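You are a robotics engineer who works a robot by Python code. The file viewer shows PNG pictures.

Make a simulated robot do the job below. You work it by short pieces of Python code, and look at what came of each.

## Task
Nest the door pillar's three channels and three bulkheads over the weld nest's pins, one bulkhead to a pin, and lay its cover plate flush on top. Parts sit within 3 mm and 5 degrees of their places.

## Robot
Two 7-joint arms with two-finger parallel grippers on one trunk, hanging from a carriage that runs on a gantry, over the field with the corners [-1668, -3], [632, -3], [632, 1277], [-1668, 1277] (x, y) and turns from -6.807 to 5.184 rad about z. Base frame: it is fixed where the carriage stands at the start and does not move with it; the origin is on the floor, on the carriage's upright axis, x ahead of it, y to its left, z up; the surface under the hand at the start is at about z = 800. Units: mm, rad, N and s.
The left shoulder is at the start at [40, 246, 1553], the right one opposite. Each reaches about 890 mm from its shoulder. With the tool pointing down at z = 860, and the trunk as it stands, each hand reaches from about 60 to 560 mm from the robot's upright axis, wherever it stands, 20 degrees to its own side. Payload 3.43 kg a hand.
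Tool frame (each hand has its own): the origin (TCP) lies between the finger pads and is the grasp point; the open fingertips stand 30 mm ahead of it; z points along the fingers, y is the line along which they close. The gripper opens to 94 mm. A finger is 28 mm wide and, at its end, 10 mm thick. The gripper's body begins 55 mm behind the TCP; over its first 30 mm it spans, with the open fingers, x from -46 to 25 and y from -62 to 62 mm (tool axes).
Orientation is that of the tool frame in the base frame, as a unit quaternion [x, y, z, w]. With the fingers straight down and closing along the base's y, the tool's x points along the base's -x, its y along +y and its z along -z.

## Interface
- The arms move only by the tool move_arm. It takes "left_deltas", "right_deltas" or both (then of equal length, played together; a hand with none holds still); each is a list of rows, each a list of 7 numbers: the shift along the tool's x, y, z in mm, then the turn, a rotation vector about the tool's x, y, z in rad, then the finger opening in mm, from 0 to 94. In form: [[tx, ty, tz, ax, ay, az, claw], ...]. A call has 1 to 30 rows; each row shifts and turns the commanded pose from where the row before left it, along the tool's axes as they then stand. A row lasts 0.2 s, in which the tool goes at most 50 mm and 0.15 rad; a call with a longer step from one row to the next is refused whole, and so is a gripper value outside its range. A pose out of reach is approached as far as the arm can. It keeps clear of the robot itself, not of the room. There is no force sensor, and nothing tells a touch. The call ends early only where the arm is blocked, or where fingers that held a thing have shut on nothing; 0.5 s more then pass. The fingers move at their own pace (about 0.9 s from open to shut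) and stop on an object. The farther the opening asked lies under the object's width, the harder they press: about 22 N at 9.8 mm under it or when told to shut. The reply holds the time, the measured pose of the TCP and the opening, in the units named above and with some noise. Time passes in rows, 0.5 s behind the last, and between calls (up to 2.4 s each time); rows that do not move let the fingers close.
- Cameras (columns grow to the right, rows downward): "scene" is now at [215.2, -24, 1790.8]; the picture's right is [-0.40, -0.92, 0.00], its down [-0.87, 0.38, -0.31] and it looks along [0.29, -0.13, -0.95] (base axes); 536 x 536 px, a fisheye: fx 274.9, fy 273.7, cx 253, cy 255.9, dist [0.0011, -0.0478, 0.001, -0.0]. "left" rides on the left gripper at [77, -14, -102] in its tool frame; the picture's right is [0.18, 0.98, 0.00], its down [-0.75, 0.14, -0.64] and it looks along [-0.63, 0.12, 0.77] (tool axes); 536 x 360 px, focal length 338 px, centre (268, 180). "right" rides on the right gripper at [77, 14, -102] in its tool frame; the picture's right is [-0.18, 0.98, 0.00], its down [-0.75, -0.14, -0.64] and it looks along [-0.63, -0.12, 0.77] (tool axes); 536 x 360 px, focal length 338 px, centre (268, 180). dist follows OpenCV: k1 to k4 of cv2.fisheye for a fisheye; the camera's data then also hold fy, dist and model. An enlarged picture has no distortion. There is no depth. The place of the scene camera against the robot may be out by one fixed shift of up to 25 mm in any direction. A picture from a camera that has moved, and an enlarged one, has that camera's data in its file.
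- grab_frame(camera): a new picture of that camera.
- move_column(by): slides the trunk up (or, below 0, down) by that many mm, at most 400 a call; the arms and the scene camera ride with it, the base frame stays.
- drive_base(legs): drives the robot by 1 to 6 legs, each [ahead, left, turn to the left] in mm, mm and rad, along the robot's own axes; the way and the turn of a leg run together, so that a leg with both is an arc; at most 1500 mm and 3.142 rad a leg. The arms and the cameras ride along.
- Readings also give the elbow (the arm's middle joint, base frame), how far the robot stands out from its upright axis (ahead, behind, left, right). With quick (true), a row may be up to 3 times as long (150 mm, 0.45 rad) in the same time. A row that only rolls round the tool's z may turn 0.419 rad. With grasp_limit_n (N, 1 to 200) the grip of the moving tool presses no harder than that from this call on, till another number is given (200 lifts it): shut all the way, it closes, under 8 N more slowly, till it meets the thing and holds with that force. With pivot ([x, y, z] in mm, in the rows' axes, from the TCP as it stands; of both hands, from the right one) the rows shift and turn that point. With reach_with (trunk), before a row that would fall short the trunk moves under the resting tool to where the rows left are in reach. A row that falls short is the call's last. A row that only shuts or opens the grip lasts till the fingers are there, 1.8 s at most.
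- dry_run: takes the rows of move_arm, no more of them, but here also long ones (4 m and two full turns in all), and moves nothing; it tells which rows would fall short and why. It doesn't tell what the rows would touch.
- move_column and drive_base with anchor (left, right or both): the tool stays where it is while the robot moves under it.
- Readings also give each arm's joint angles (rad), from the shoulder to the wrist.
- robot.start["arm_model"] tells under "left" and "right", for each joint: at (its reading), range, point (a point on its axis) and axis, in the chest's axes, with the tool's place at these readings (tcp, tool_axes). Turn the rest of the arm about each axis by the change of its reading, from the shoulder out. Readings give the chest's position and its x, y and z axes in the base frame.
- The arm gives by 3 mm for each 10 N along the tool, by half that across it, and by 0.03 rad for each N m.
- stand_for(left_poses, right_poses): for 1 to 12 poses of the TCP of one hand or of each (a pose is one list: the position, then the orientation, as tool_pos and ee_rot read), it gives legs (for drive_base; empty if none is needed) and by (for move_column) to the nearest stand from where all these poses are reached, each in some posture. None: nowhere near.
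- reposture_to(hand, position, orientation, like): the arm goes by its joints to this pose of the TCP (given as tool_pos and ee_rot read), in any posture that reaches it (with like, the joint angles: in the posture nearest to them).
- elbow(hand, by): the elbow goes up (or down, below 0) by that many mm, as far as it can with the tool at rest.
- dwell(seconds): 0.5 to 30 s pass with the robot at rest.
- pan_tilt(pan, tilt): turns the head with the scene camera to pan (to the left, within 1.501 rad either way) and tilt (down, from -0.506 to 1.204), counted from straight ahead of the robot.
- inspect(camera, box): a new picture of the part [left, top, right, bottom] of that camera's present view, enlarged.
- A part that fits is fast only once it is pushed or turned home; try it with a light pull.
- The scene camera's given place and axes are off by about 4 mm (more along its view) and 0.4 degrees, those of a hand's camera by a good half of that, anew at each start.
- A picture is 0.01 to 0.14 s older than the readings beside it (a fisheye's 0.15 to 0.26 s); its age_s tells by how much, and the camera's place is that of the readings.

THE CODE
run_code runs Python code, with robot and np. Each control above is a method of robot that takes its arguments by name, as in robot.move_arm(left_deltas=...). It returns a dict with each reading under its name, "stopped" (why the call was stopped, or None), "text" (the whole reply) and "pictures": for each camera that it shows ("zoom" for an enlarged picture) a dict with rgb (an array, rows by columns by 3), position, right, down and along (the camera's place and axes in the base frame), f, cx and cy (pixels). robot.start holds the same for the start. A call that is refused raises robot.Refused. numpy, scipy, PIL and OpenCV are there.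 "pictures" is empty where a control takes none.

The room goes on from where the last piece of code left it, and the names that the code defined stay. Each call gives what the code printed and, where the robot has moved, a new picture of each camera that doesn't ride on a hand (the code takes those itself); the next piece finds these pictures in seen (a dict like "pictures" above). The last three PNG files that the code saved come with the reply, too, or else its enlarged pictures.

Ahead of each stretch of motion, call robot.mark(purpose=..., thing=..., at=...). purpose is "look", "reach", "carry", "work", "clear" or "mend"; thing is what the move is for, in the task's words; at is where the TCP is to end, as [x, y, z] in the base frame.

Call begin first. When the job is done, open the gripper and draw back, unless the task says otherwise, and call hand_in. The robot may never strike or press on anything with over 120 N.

Request:
begin()

```text
The code runs in /workdir/runs/start0.
time: 0.0
left_tool_pos: [211.4, 329.2, 1098.2]
left_ee_rot: [0.0, 1.0, 0.0, 0.0]
left_finger_gap: 94.0
left_joint angles: [-0.625, 0.099, 0.075, 2.344, 0.689, -1.766, -0.682]
left_elbow: [-132.5, 282.4, 1260.1]
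right_tool_pos: [462.5, 23.5, 1095.0]
right_ee_rot: [0.0, 1.0, 0.0, 0.0]
right_finger_gap: 94.0
right_joint angles: [0.284, -0.185, -0.524, 1.435, -0.066, -1.772, 0.616]
right_elbow: [156.3, -164.8, 1244.4]
trunk travel left (down, up): [-706.0, 75.0]
robot x, y, heading: [-0.4, -0.3, -0.002]
stands out: [516.0, 195.0, 392.0, 313.0]
chest position: [0.5, 0.7, 1553.7]
chest axes: [[1.0, 0.0, 0.0], [0.0, 1.0, 0.0], [0.0, 0.0, 1.0]]
head pan, tilt: [-0.41, 1.251]
at 0 s; pictures: scene
```

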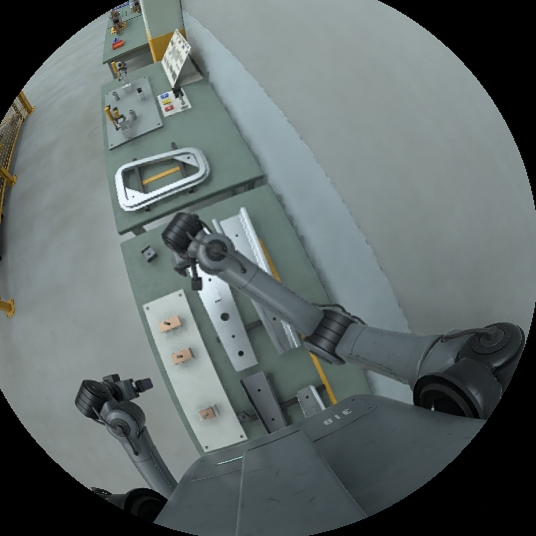

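```python
import json
from PIL import Image
s=robot.start
for k,v in s.items():
    if k not in('pictures',): print(k, v)
p=s['pictures']['scene']
print({k:v for k,v in p.items() if k!='rgb'})
Image.fromarray(p['rgb']).resize((1072,1072),Image.LANCZOS).save('s0.png')
r=robot.inspect(camera='scene',box=[110,180,380,460])
print({k:v for k,v in r['pictures']['zoom'].items() if k!='rgb'}, r['pictures']['zoom']['rgb'].shape)
Image.fromarray(r['pictures']['zoom']['rgb']).save('z0.png')
print(r['text'])
```

```text
stopped None
text time: 0.0
left_tool_pos: [211.4, 329.2, 1098.2]
left_ee_rot: [0.0, 1.0, 0.0, 0.0]
left_finger_gap: 94.0
left_joint angles: [-0.625, 0.099, 0.075, 2.344, 0.689, -1.766, -0.682]
left_elbow: [-132.5, 282.4, 1260.1]
right_tool_pos: [462.5, 23.5, 1095.0]
right_ee_rot: [0.0, 1.0, 0.0, 0.0]
right_finger_gap: 94.0
right_joint angles: [0.284, -0.185, -0.524, 1.435, -0.066, -1.772, 0.616]
right_elbow: [156.3, -164.8, 1244.4]
trunk travel left (down, up): [-706.0, 75.0]
robot x, y, heading: [-0.4, -0.3, -0.002]
stands out: [516.0, 195.0, 392.0, 313.0]
chest position: [0.5, 0.7, 1553.7]
chest axes: [[1.0, 0.0, 0.0], [0.0, 1.0, 0.0], [0.0, 0.0, 1.0]]
head pan, tilt: [-0.41, 1.251]
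time 0.0
left_tool_pos [211.4, 329.2, 1098.2]
left_ee_rot [0.0, 1.0, 0.0, 0.0]
left_finger_gap 94.0
left_joint angles [-0.625, 0.099, 0.075, 2.344, 0.689, -1.766, -0.682]
left_elbow [-132.5, 282.4, 1260.1]
right_tool_pos [462.5, 23.5, 1095.0]
right_ee_rot [0.0, 1.0, 0.0, 0.0]
right_finger_gap 94.0
right_joint angles [0.284, -0.185, -0.524, 1.435, -0.066, -1.772, 0.616]
right_elbow [156.3, -164.8, 1244.4]
trunk travel left (down, up) [-706.0, 75.0]
robot x, y, heading [-0.4, -0.3, -0.002]
stands out [516.0, 195.0, 392.0, 313.0]
chest position [0.5, 0.7, 1553.7]
chest axes [[1.0, 0.0, 0.0], [0.0, 1.0, 0.0], [0.0, 0.0, 1.0]]
head pan, tilt [-0.41, 1.251]
arm_model {'left': {'at': [-0.62518, 0.09966, 0.07435, 2.34398, 0.6901, -1.76662, -0.68277], 'range': [[-1.15192, 2.96706], [-0.40143, 2.56563], [-2.56563, 2.56563], [0.03491, 2.51327], [-1.46608, 1.46608], [-2.00713, 2.00713], [-3.00197, 3.00197]], 'point': [[40.0, 173.2, 0.0], [40.0, 246.2, 0.0], [-19.2, 256.3, -82.0], [-131.9, 282.2, -291.4], [152.6, 281.3, -279.6], [212.1, 329.7, -264.4], [212.1, 329.7, -319.4]], 'axis': [[0.0, -1.0, 0.0], [0.8108, 0.0, -0.5853], [0.5824, -0.0994, 0.8068], [0.0021, -0.9923, -0.1238], [-0.151, -0.1227, 0.9809], [0.631, -0.7758, 0.0], [0.0, 0.0, 1.0]], 'slides': [False, False, False, False, False, False, False], 'tcp': [212.1, 329.7, -454.4], 'tool_axes': [[-1.0, 0.0, 0.0], [0.0, 1.0, 0.0], [0.0, 0.0, -1.0]]}, 'right': {'at': [0.28362, -0.18448, -0.5229, 1.43414, -0.0665, -1.77133, 0.61662], 'range': [[-1.15192, 2.96706], [-0.40143, 2.56563], [-2.56563, 2.56563], [0.03491, 2.51327], [-1.46608, 1.46608], [-2.00713, 2.00713], [-3.00197, 3.00197]], 'point': [[40.0, -173.2, 0.0], [40.0, -246.2, 0.0], [68.0, -227.5, -95.9], [158.4, -168.7, -309.4], [400.1, -20.4, -283.8], [462.6, 23.9, -268.2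], [462.6, 23.9, -323.2]], 'axis': [[0.0, -1.0, 0.0], [-0.96, 0.0, -0.2799], [0.2751, 0.1834, -0.9438], [0.5239, -0.8517, -0.0128], [0.1628, 0.1148, -0.98], [0.5784, -0.8158, 0.0005], [0.0004, -0.0004, -1.0]], 'slides': [False, False, False, False, False, False, False], 'tcp': [462.7, 23.9, -458.2], 'tool_axes': [[-1.0, -0.0001, -0.0004], [-0.0001, 1.0, -0.0004], [0.0004, -0.0004, -1.0]]}}
{'position': array([ 215.2,  -24. , 1790.8]), 'right': array([-0.3989, -0.917 ,  0.    ]), 'down': array([-0.8707,  0.3788, -0.3138]), 'along': array([ 0.2877, -0.1252, -0.9495]), 'f': 274.9, 'cx': 253.0, 'cy': 255.9, 'fy': 273.7, 'dist': array([ 0.0011, -0.0478,  0.001 , -0.    ]), 'model': 'fisheye', 'age_s': 0.184}
{'position': array([ 215.2,  -24. , 1790.8]), 'right': array([-0.3989, -0.917 ,  0.    ]), 'down': array([-0.8707,  0.3788, -0.3138]), 'along': array([ 0.2877, -0.1252, -0.9495]), 'f': 367.4, 'cx': 289.6, 'cy': 118.2, 'age_s': 0.184} (536, 536, 3)
1.34 times; it has an f, cx and cy of its own
at 0 s; pictures: s0.png, z0.png
```

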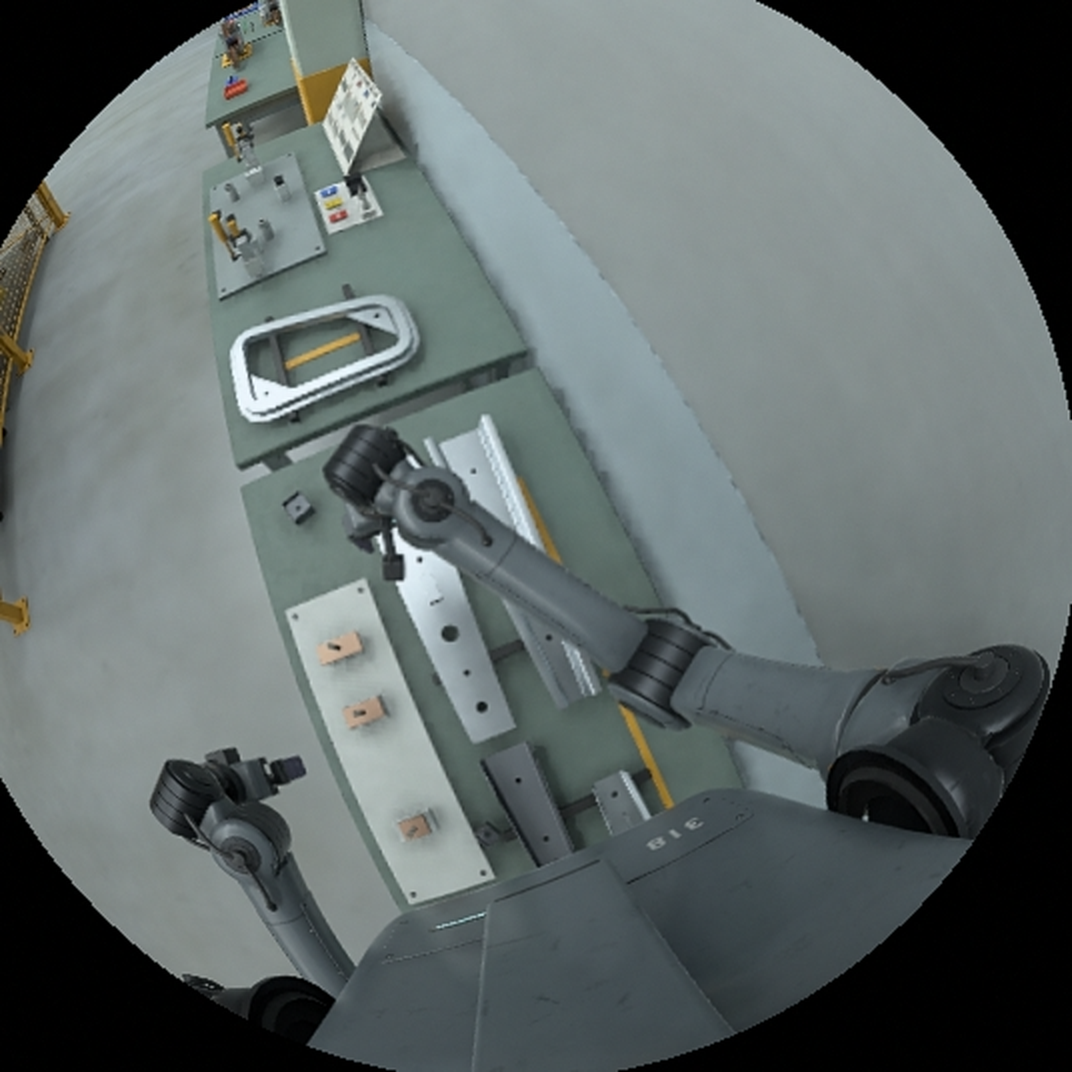

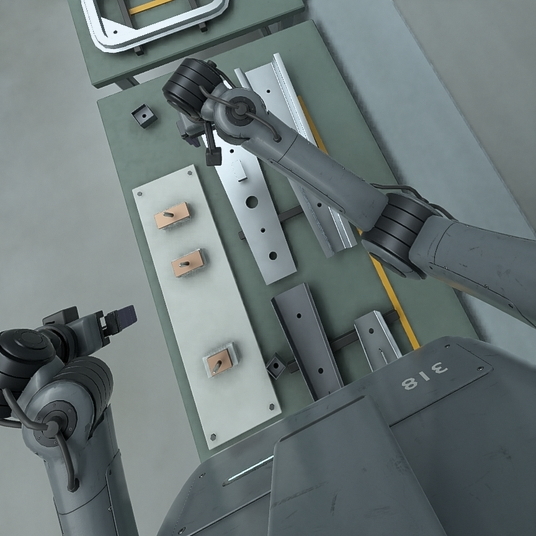

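```python
import cv2
from scipy.spatial.transform import Rotation as Rot
def ray(p,u,v):
    if p.get('model')=='fisheye':
        K=np.array([[p['f'],0,p['cx']],[0,p['fy'],p['cy']],[0,0,1.]])
        xy=cv2.fisheye.undistortPoints(np.array([[[u,v]]],float),K,np.array(p['dist'],float))[0,0]
    else:
        xy=((u-p['cx'])/p['f'],(v-p['cy'])/p.get('fy',p['f']))
    d=np.array(p['along'])+xy[0]*np.array(p['right'])+xy[1]*np.array(p['down'])
    return d/np.linalg.norm(d)
def atz(p,u,v,z):
    d=ray(p,u,v);o=np.array(p['position']);return o+d*(z-o[2])/d[2]
def proj(p,P):
    P=np.asarray(P,float);Q=P-np.array(p['position'])
    x=Q@np.array(p['right']);y=Q@np.array(p['down']);z=Q@np.array(p['along'])
    if p.get('model')=='fisheye':
        r=np.hypot(x,y);th=np.arctan2(r,z);k=p['dist']
        td=th*(1+k[0]*th**2+k[1]*th**4+k[2]*th**6+k[3]*th**8)
        return np.stack([p['cx']+p['f']*td*x/r,p['cy']+p['fy']*td*y/r],-1)
    return np.stack([p['cx']+p['f']*x/z,p['cy']+p.get('fy',p['f'])*y/z],-1)
def tri(obs):
    A=np.zeros((3,3));b=np.zeros(3)
    for p,u,v in obs:
        d=ray(p,u,v);M=np.eye(3)-np.outer(d,d);A+=M;b+=M@np.array(p['position'])
    X=np.linalg.solve(A,b)
    return X,[np.round(proj(p,X)-[u,v],1) for p,u,v in obs]
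PIC={}
def save(p,name,scale=1):
    im=Image.fromarray(p['rgb'] if isinstance(p,dict) else p)
    if scale!=1: im=im.resize((int(im.width*scale),int(im.height*scale)),Image.LANCZOS)
    im.save(name+'.png')
def zoom(cam,box,name,scale=1):
    p=robot.inspect(camera=cam,box=[int(b) for b in box])['pictures']['zoom'];PIC[name]=p;save(p,name,scale);return p
def grab(cam,name,scale=2):
    p=robot.grab_frame(camera=cam)['pictures'][cam];PIC[name]=p;save(p,name,scale);return p
PIC['s0']=s['pictures']['scene']
zoom('scene',[135,280,275,460],'a1',2)
grab('left','l0');grab('right','r0')
p=PIC['s0']
for n,(u,v) in dict(b1=(298,508),pin1=(340,648),pin2=(363,713),pin3=(415,828),b2=(487,833),c1=(242,487),c2=(535,368),nest1=(288,610),nest2=(365,580),nest3=(411,905),nest4=(494,877)).items():
    print(n,atz(p,u/2,v/2,800).round())
```

```text
b1 [689. 224. 800.]
pin1 [394. 232. 800.]
pin2 [266. 235. 800.]
pin3 [ 32. 233. 800.]
b2 [-24. 117. 800.]
c1 [787. 332. 800.]
c2 [ 789. -341.  800.]
nest1 [500. 306. 800.]
nest2 [497. 141. 800.]
nest3 [-117.  311.  800.]
nest4 [-112.  142.  800.]
at 0 s; pictures: a1.png, l0.png, r0.png
```

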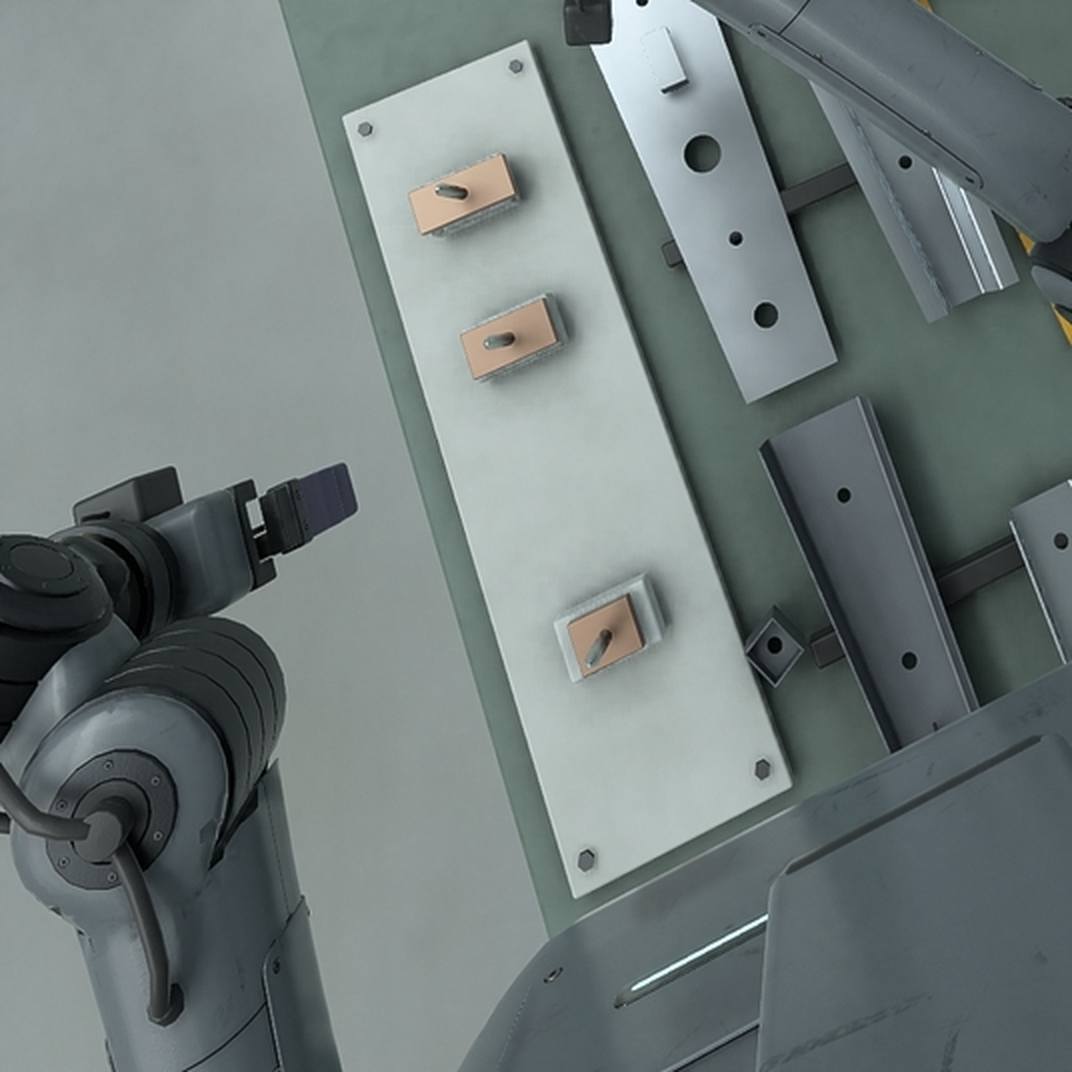

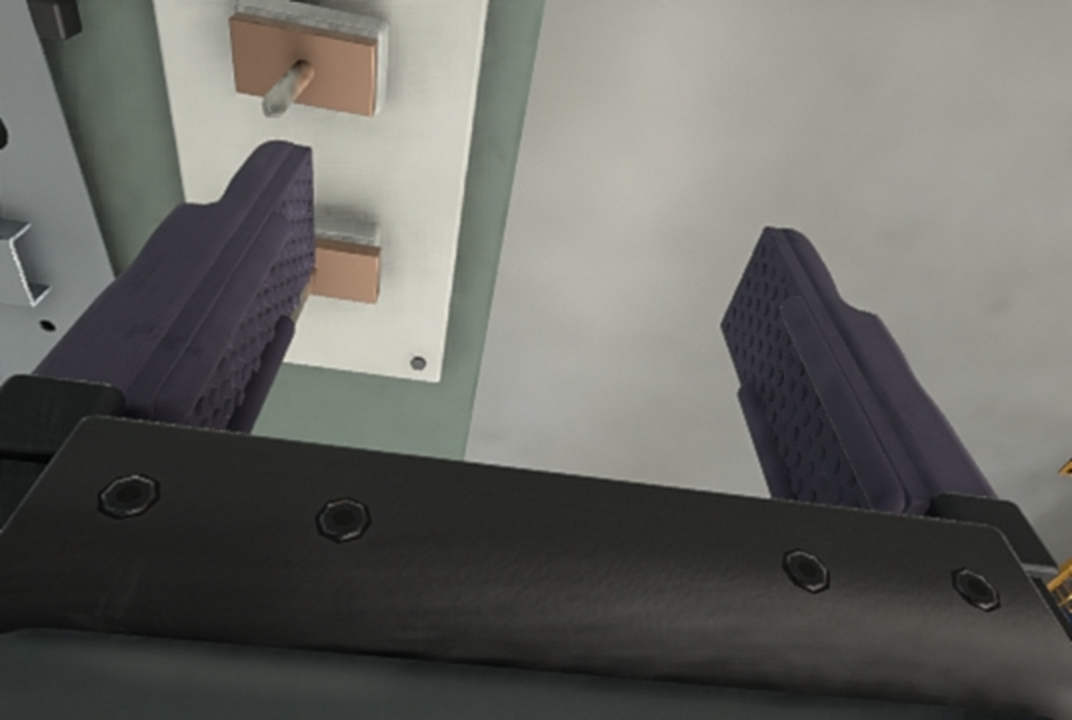

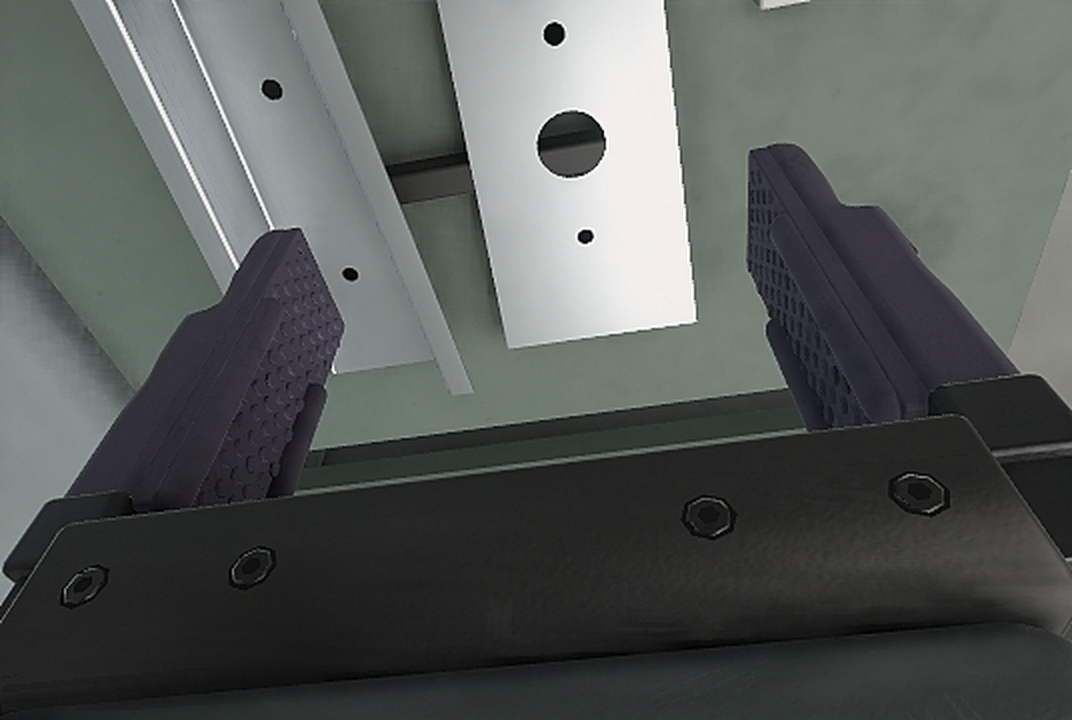

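```python
zoom('scene',[148,300,208,372],'a2',2)
zoom('scene',[185,385,260,445],'a3',2)
zoom('scene',[195,195,300,300],'a4',2)
```

```text
at 0 s; pictures: a2.png, a3.png, a4.png
```

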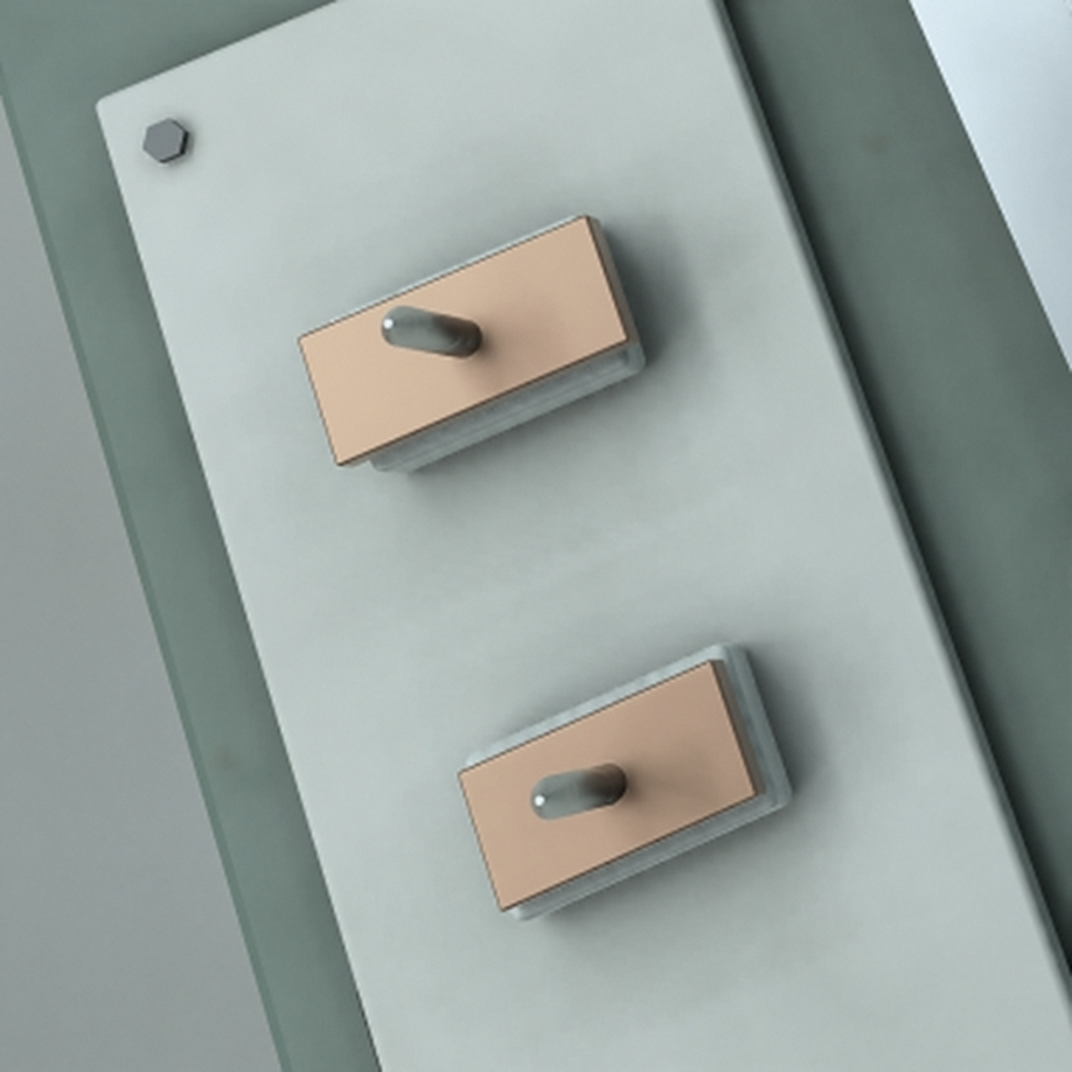

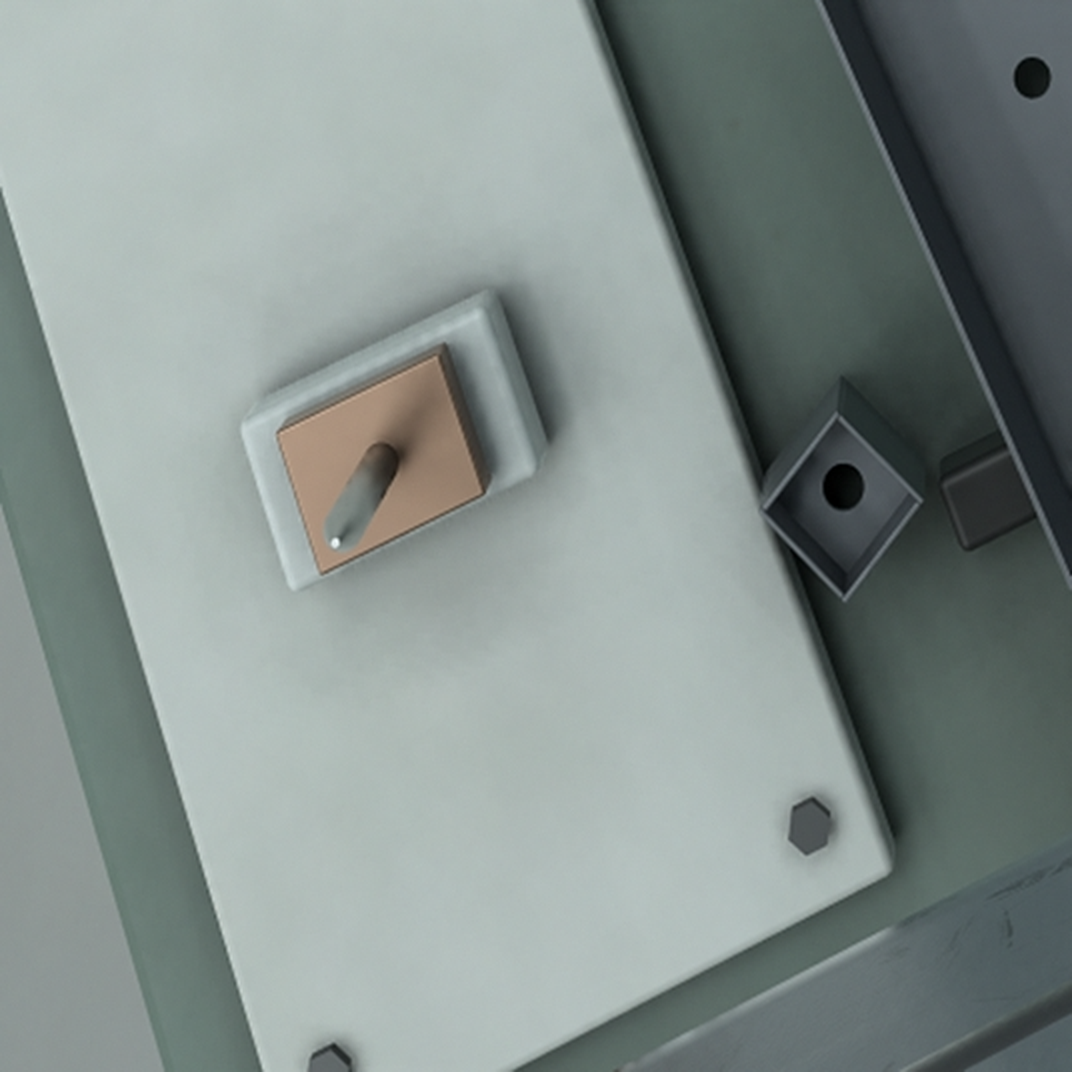

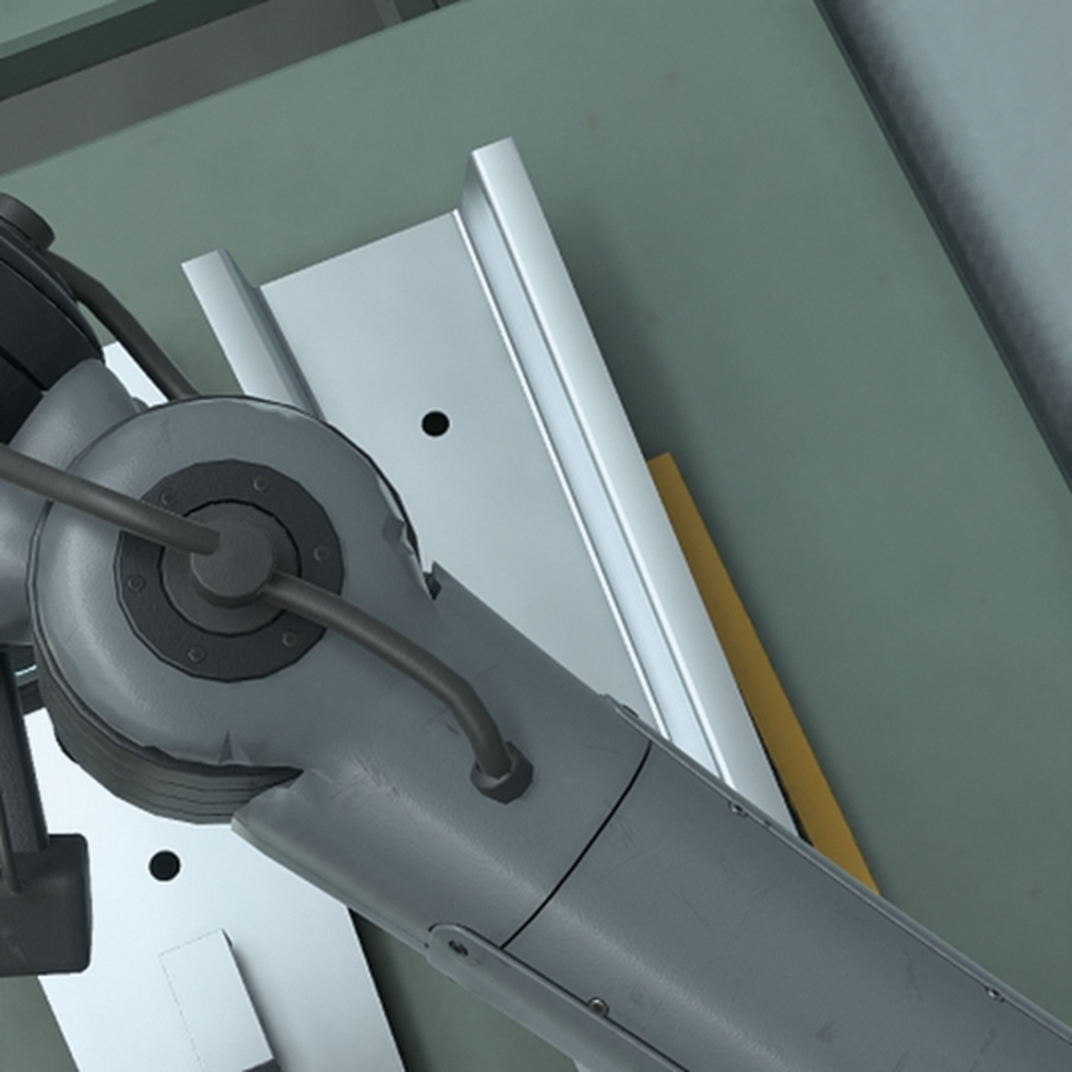

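```python
zoom('scene',[232,360,332,440],'a5',2)
zoom('scene',[190,265,310,375],'a6',2)
zoom('scene',[125,230,175,280],'a7',2)
```

```text
at 0 s; pictures: a5.png, a6.png, a7.png
```

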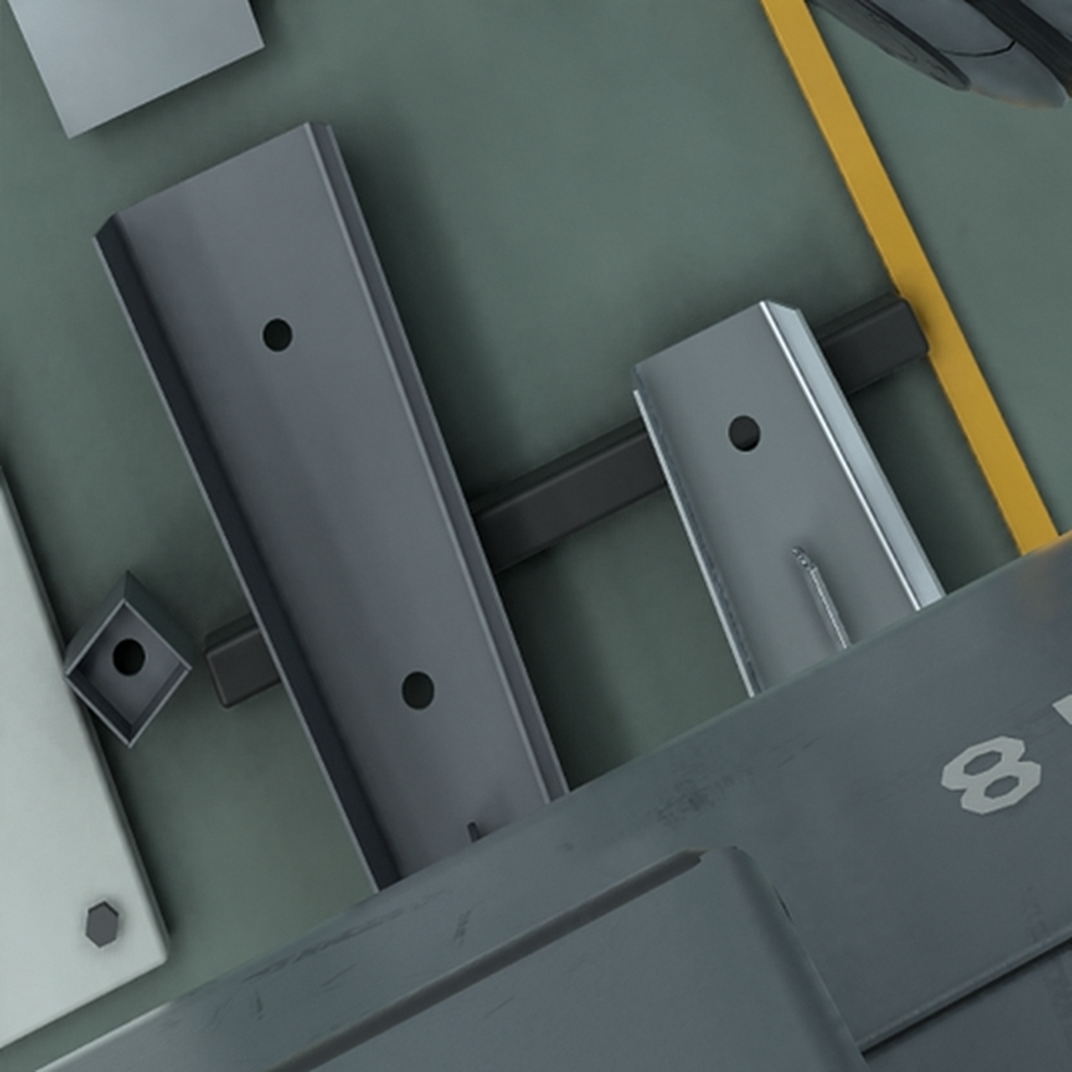

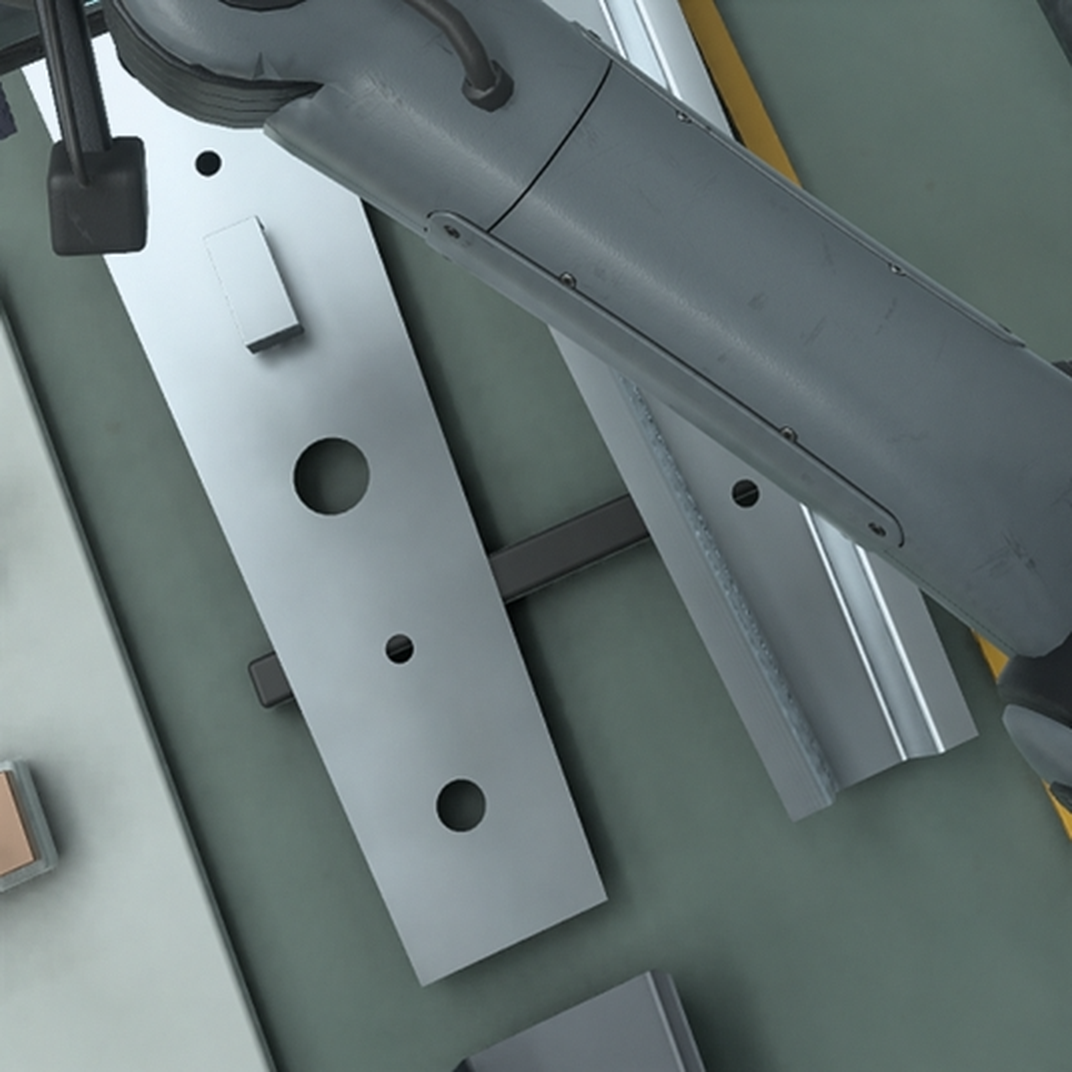

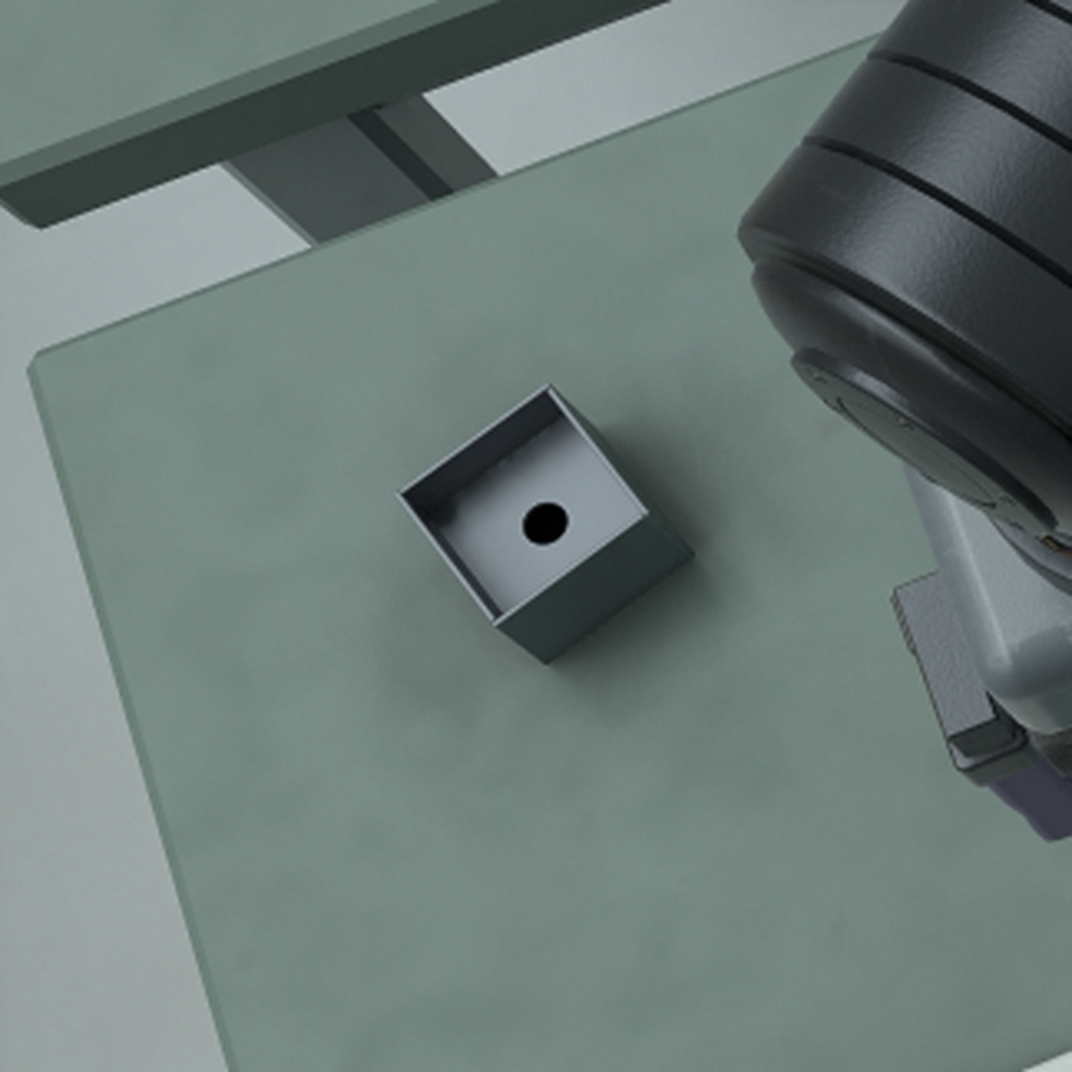

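```python
zoom('scene',[110,360,160,410],'a8',2)
zoom('left',[60,0,260,200],'l1',2)
zoom('right',[110,0,360,200],'r1',2)
for n in ['a8','l1','r1','l0','r0']:
    print(n,{k:v for k,v in PIC[n].items() if k!='rgb'},PIC[n]['rgb'].shape)
```

```text
a8 {'position': array([ 215.2,  -24. , 1790.8]), 'right': array([-0.3989, -0.917 ,  0.    ]), 'down': array([-0.8707,  0.3788, -0.3138]), 'along': array([ 0.2877, -0.1252, -0.9495]), 'f': 1744.4, 'cx': 1177.5, 'cy': -730.2, 'age_s': 0.184} (536, 536, 3)
l1 {'position': array([ 135.2,  315.5, 1200.3]), 'right': array([-1.839e-01,  9.829e-01,  2.000e-04]), 'down': array([0.7532, 0.1408, 0.6425]), 'along': array([ 0.6316,  0.1183, -0.7663]), 'f': 608.1, 'cx': 462.4, 'cy': 324.0, 'age_s': 0.126} (360, 536, 3)
r1 {'position': array([ 386. ,   38.1, 1195.9]), 'right': array([ 0.1825,  0.9832, -0.0017]), 'down': array([ 0.7536, -0.1387,  0.6426]), 'along': array([ 0.6316, -0.1185, -0.7662]), 'f': 608.1, 'cx': 327.4, 'cy': 324.0, 'age_s': 0.119} (360, 536, 3)
l0 {'position': array([ 135.2,  315.5, 1200.3]), 'right': array([-1.839e-01,  9.829e-01,  2.000e-04]), 'down': array([0.7532, 0.1408, 0.6425]), 'along': array([ 0.6316,  0.1183, -0.7663]), 'f': 337.8, 'cx': 268.0, 'cy': 180.0, 'age_s': 0.126} (360, 536, 3)
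r0 {'position': array([ 386. ,   38.1, 1195.9]), 'right': array([ 0.1825,  0.9832, -0.0017]), 'down': array([ 0.7536, -0.1387,  0.6426]), 'along': array([ 0.6316, -0.1185, -0.7662]), 'f': 337.8, 'cx': 268.0, 'cy': 180.0, 'age_s': 0.119} (360, 536, 3)
at 0 s; pictures: a8.png, l1.png, r1.png
```

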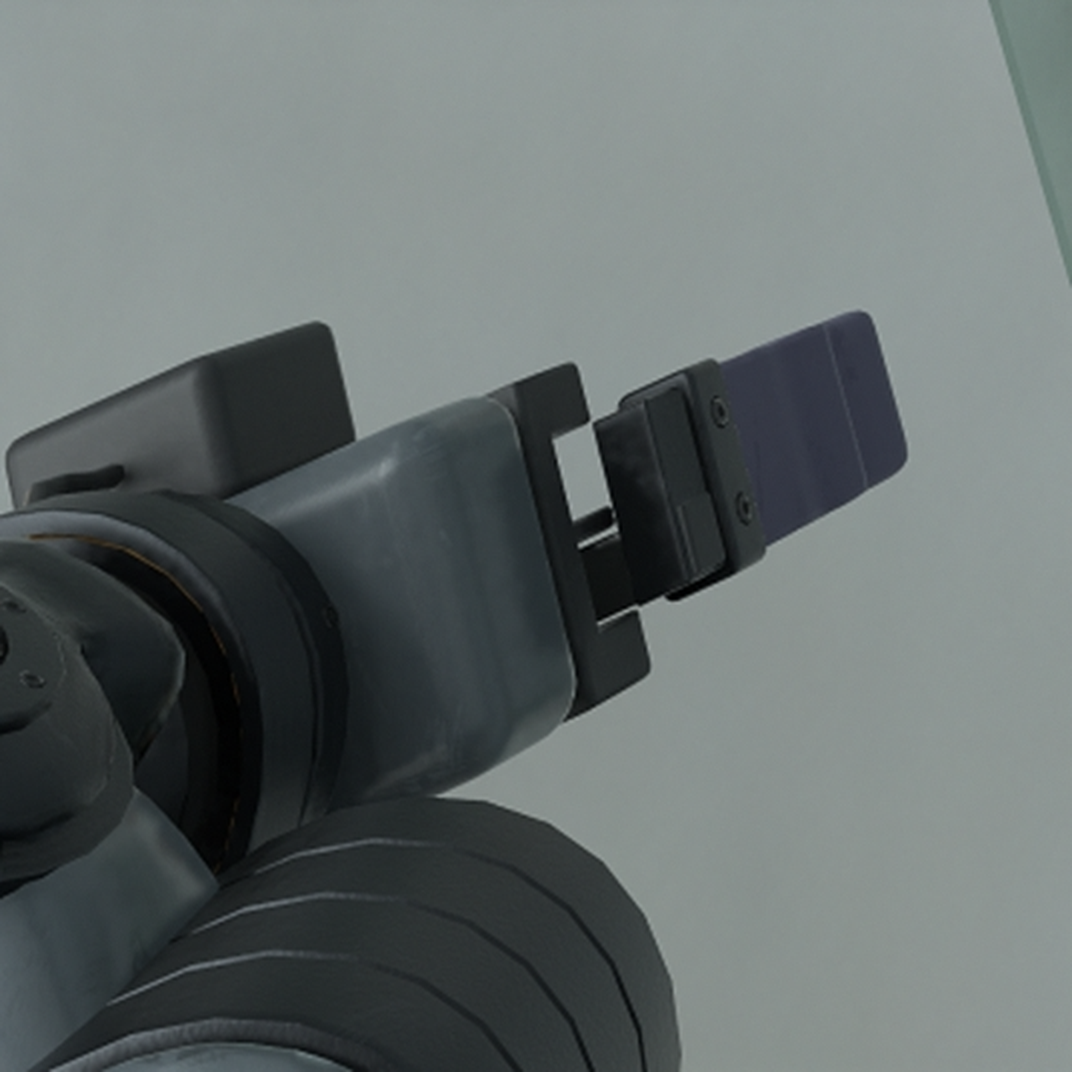

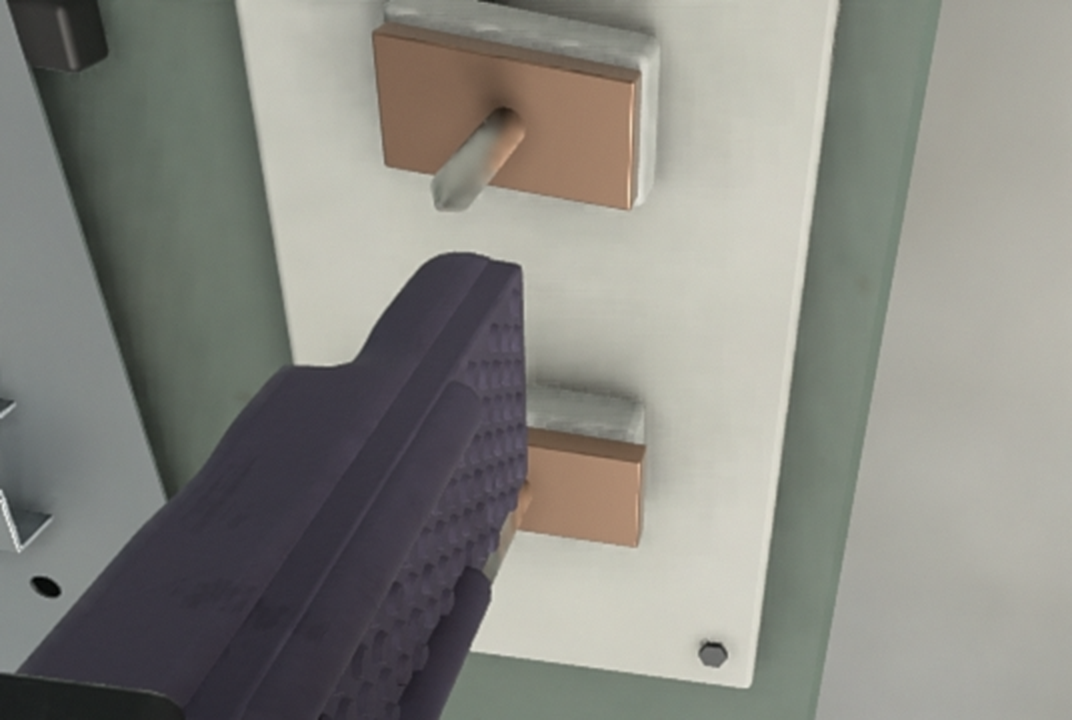

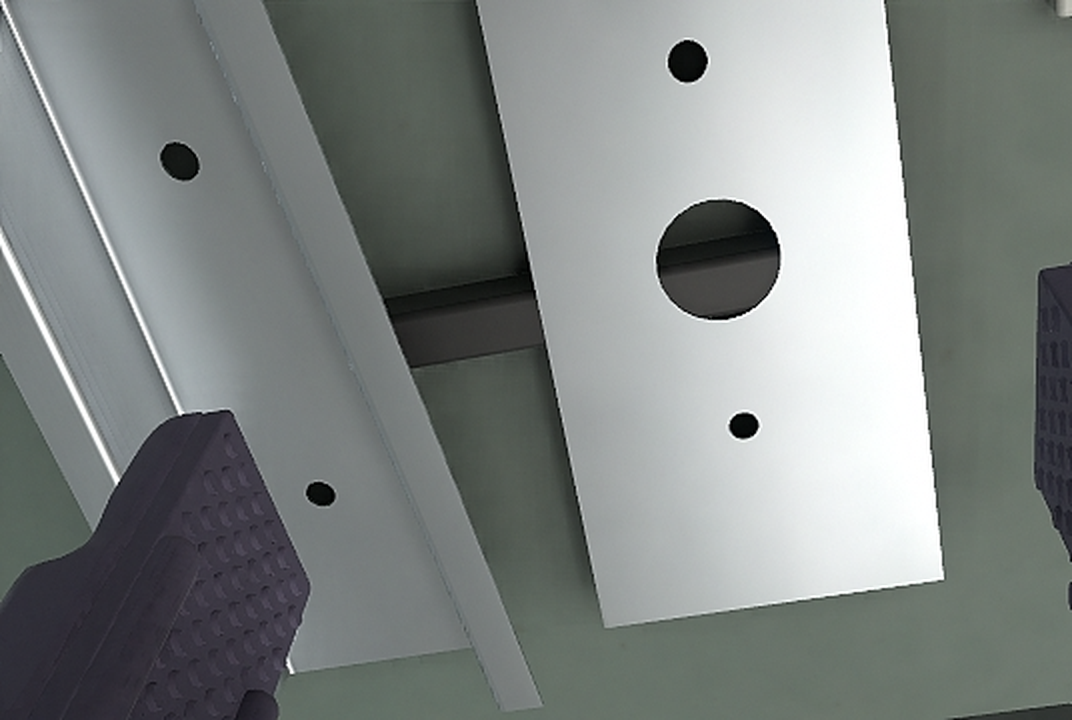

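```python
def O(n,u,v,sc=2): return (PIC[n],(u+.5)/sc-.5,(v+.5)/sc-.5)
print('finger',proj(PIC['a8'],[[226,272.5,1068],[198,272.5,1068]])*2, atz(PIC['a8'],862/2,308/2,1068),atz(PIC['a8'],912/2,465/2,1068))
print('bolt',tri([O('a2',164,140),O('l1',713,655)]))
print('pad2',tri([O('a2',458,773),O('l1',631,209)]))
print('pad2',tri([O('a2',711,660),O('l1',385,165)]))
print('pad2',tri([O('a2',757,795),O('l1',373,34)]))
print('pad2',tri([O('a2',501,910),O('l1',635,82)]))
print('pad1',tri([O('a2',299,339),O('l1',638,546)]))
print('pin2 tip',tri([O('a2',540,800),O('l1',441,205)]))
print('cover h',tri([O('a4',164,865),O('l1',45,586)]))
print('cover h',tri([O('a4',164,865),O('r1',687,61)]))
print('cover h',tri([O('l1',45,586),O('r1',687,61)]))
print('outer h',tri([O('a4',435,423),O('r1',320,493)]))
for n,h in (('l0','left'),('r0','right')):
    T=np.array(s[h+'_tool_pos'])
    T=PIC[n]['position']+[77,14 if h=='left' else -14,-102]
    print(n,(proj(PIC[n],[T+[a,b,-30] for b in(-47,47) for a in(-14,14)])*2).round())
```

```text
finger [[877.72659678 303.16560548]
 [919.74086224 457.24470807]] [ 226.32728343  275.42455612 1068.        ] [ 197.28036774  274.17202096 1068.        ]
bolt (array([476.78402294, 290.45673293, 812.17535889]), [array([4.1, 0.9]), array([1.8, 2. ])])
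pad2 (array([280.0505544 , 255.96545751, 846.0500586 ]), [array([2.9, 1.9]), array([1.5, 3. ])])
pad2 (array([279.95091522, 186.6944301 , 846.75334501]), [array([2.6, 2.1]), array([1.6, 3. ])])
pad2 (array([244.4178001 , 186.79721412, 847.43887507]), [array([1.6, 1.6]), array([1. , 2.3])])
pad2 (array([244.29238031, 255.89715133, 846.86434967]), [array([2.4, 2. ]), array([1.3, 3. ])])
pad1 (array([402.37432531, 262.11551505, 843.9605139 ]), [array([3.4, 1.1]), array([1.7, 2.1])])
pin2 tip (array([262.13021867, 221.43294631, 908.12275193]), [array([2.5, 1.9]), array([1.6, 3. ])])
cover h (array([486.33377221,  27.84300667, 816.0423548 ]), [array([2.7, 1.6]), array([2.1, 2.4])])
cover h (array([478.51391725,  28.67654954, 840.82405545]), [array([0.3, 3.9]), array([-0.8,  5.6])])
cover h (array([481.40043234,  29.09918893, 818.98534508]), [array([-0. , -0.1]), array([0.1, 0.1])])
outer h (array([ 610.74498416, -131.03472839,  808.21646616]), [array([2.9, 2.6]), array([2.6, 3.2])])
l0 [[319. 153.]
 [321. 269.]
 [756. 229.]
 [712. 329.]]
r0 [[316. 228.]
 [360. 328.]
 [754. 153.]
 [751. 269.]]
at 0 s; pictures: none, as the robot has not moved
```

```python
def arc_leg(cur,tgt):
    dx,dy=tgt[0]-cur[0],tgt[1]-cur[1];h=cur[2];th=tgt[2]-h
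    d=np.array([np.cos(h)*dx+np.sin(h)*dy,-np.sin(h)*dx+np.cos(h)*dy])
    if abs(th)>1e-6:
        V=np.array([[np.sin(th),-(1-np.cos(th))],[1-np.cos(th),np.sin(th)]])/th
        d=np.linalg.solve(V,d)
    return [float(d[0]),float(d[1]),float(th)]
leg=arc_leg([0,0,0],[190,430,-np.pi/2]);print(leg)
robot.mark(purpose='reach',thing='outer channel (stand in front of the weld nest)',at=[519,219,1098])
R=robot.drive_base(legs=[leg]);print(R['text'])
zoom('scene',[60,100,460,460],'b0',2)
grab('left','l2');grab('right','r2')
```

```text
[-188.49555921538757, 486.946861306418, -1.5707963267948966]
time: 4.2
left_tool_pos: [518.0, 226.5, 1098.5]
left_ee_rot: [0.701, 0.713, 0.0, -0.001]
left_finger_gap: 94.0
left_joint angles: [-0.625, 0.099, 0.075, 2.344, 0.689, -1.766, -0.682]
left_elbow: [465.1, 571.5, 1262.1]
right_tool_pos: [217.0, -29.8, 1095.7]
right_ee_rot: [0.7, 0.714, 0.0, 0.0]
right_finger_gap: 94.0
right_joint angles: [0.284, -0.185, -0.524, 1.435, -0.066, -1.772, 0.616]
right_elbow: [17.2, 270.8, 1243.5]
trunk travel left (down, up): [-706.0, 75.0]
robot x, y, heading: [183.1, 433.7, -1.55]
stands out: [517.0, 195.0, 391.0, 313.0]
chest position: [186.0, 432.2, 1553.7]
chest axes: [[0.017, -0.9999, 0.0001], [0.9999, 0.017, -0.0003], [0.0003, 0.0001, 1.0]]
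head pan, tilt: [-0.41, 1.251]
cut short: leg 1
at 4 s; pictures: scene, b0.png, l2.png, r2.png
```

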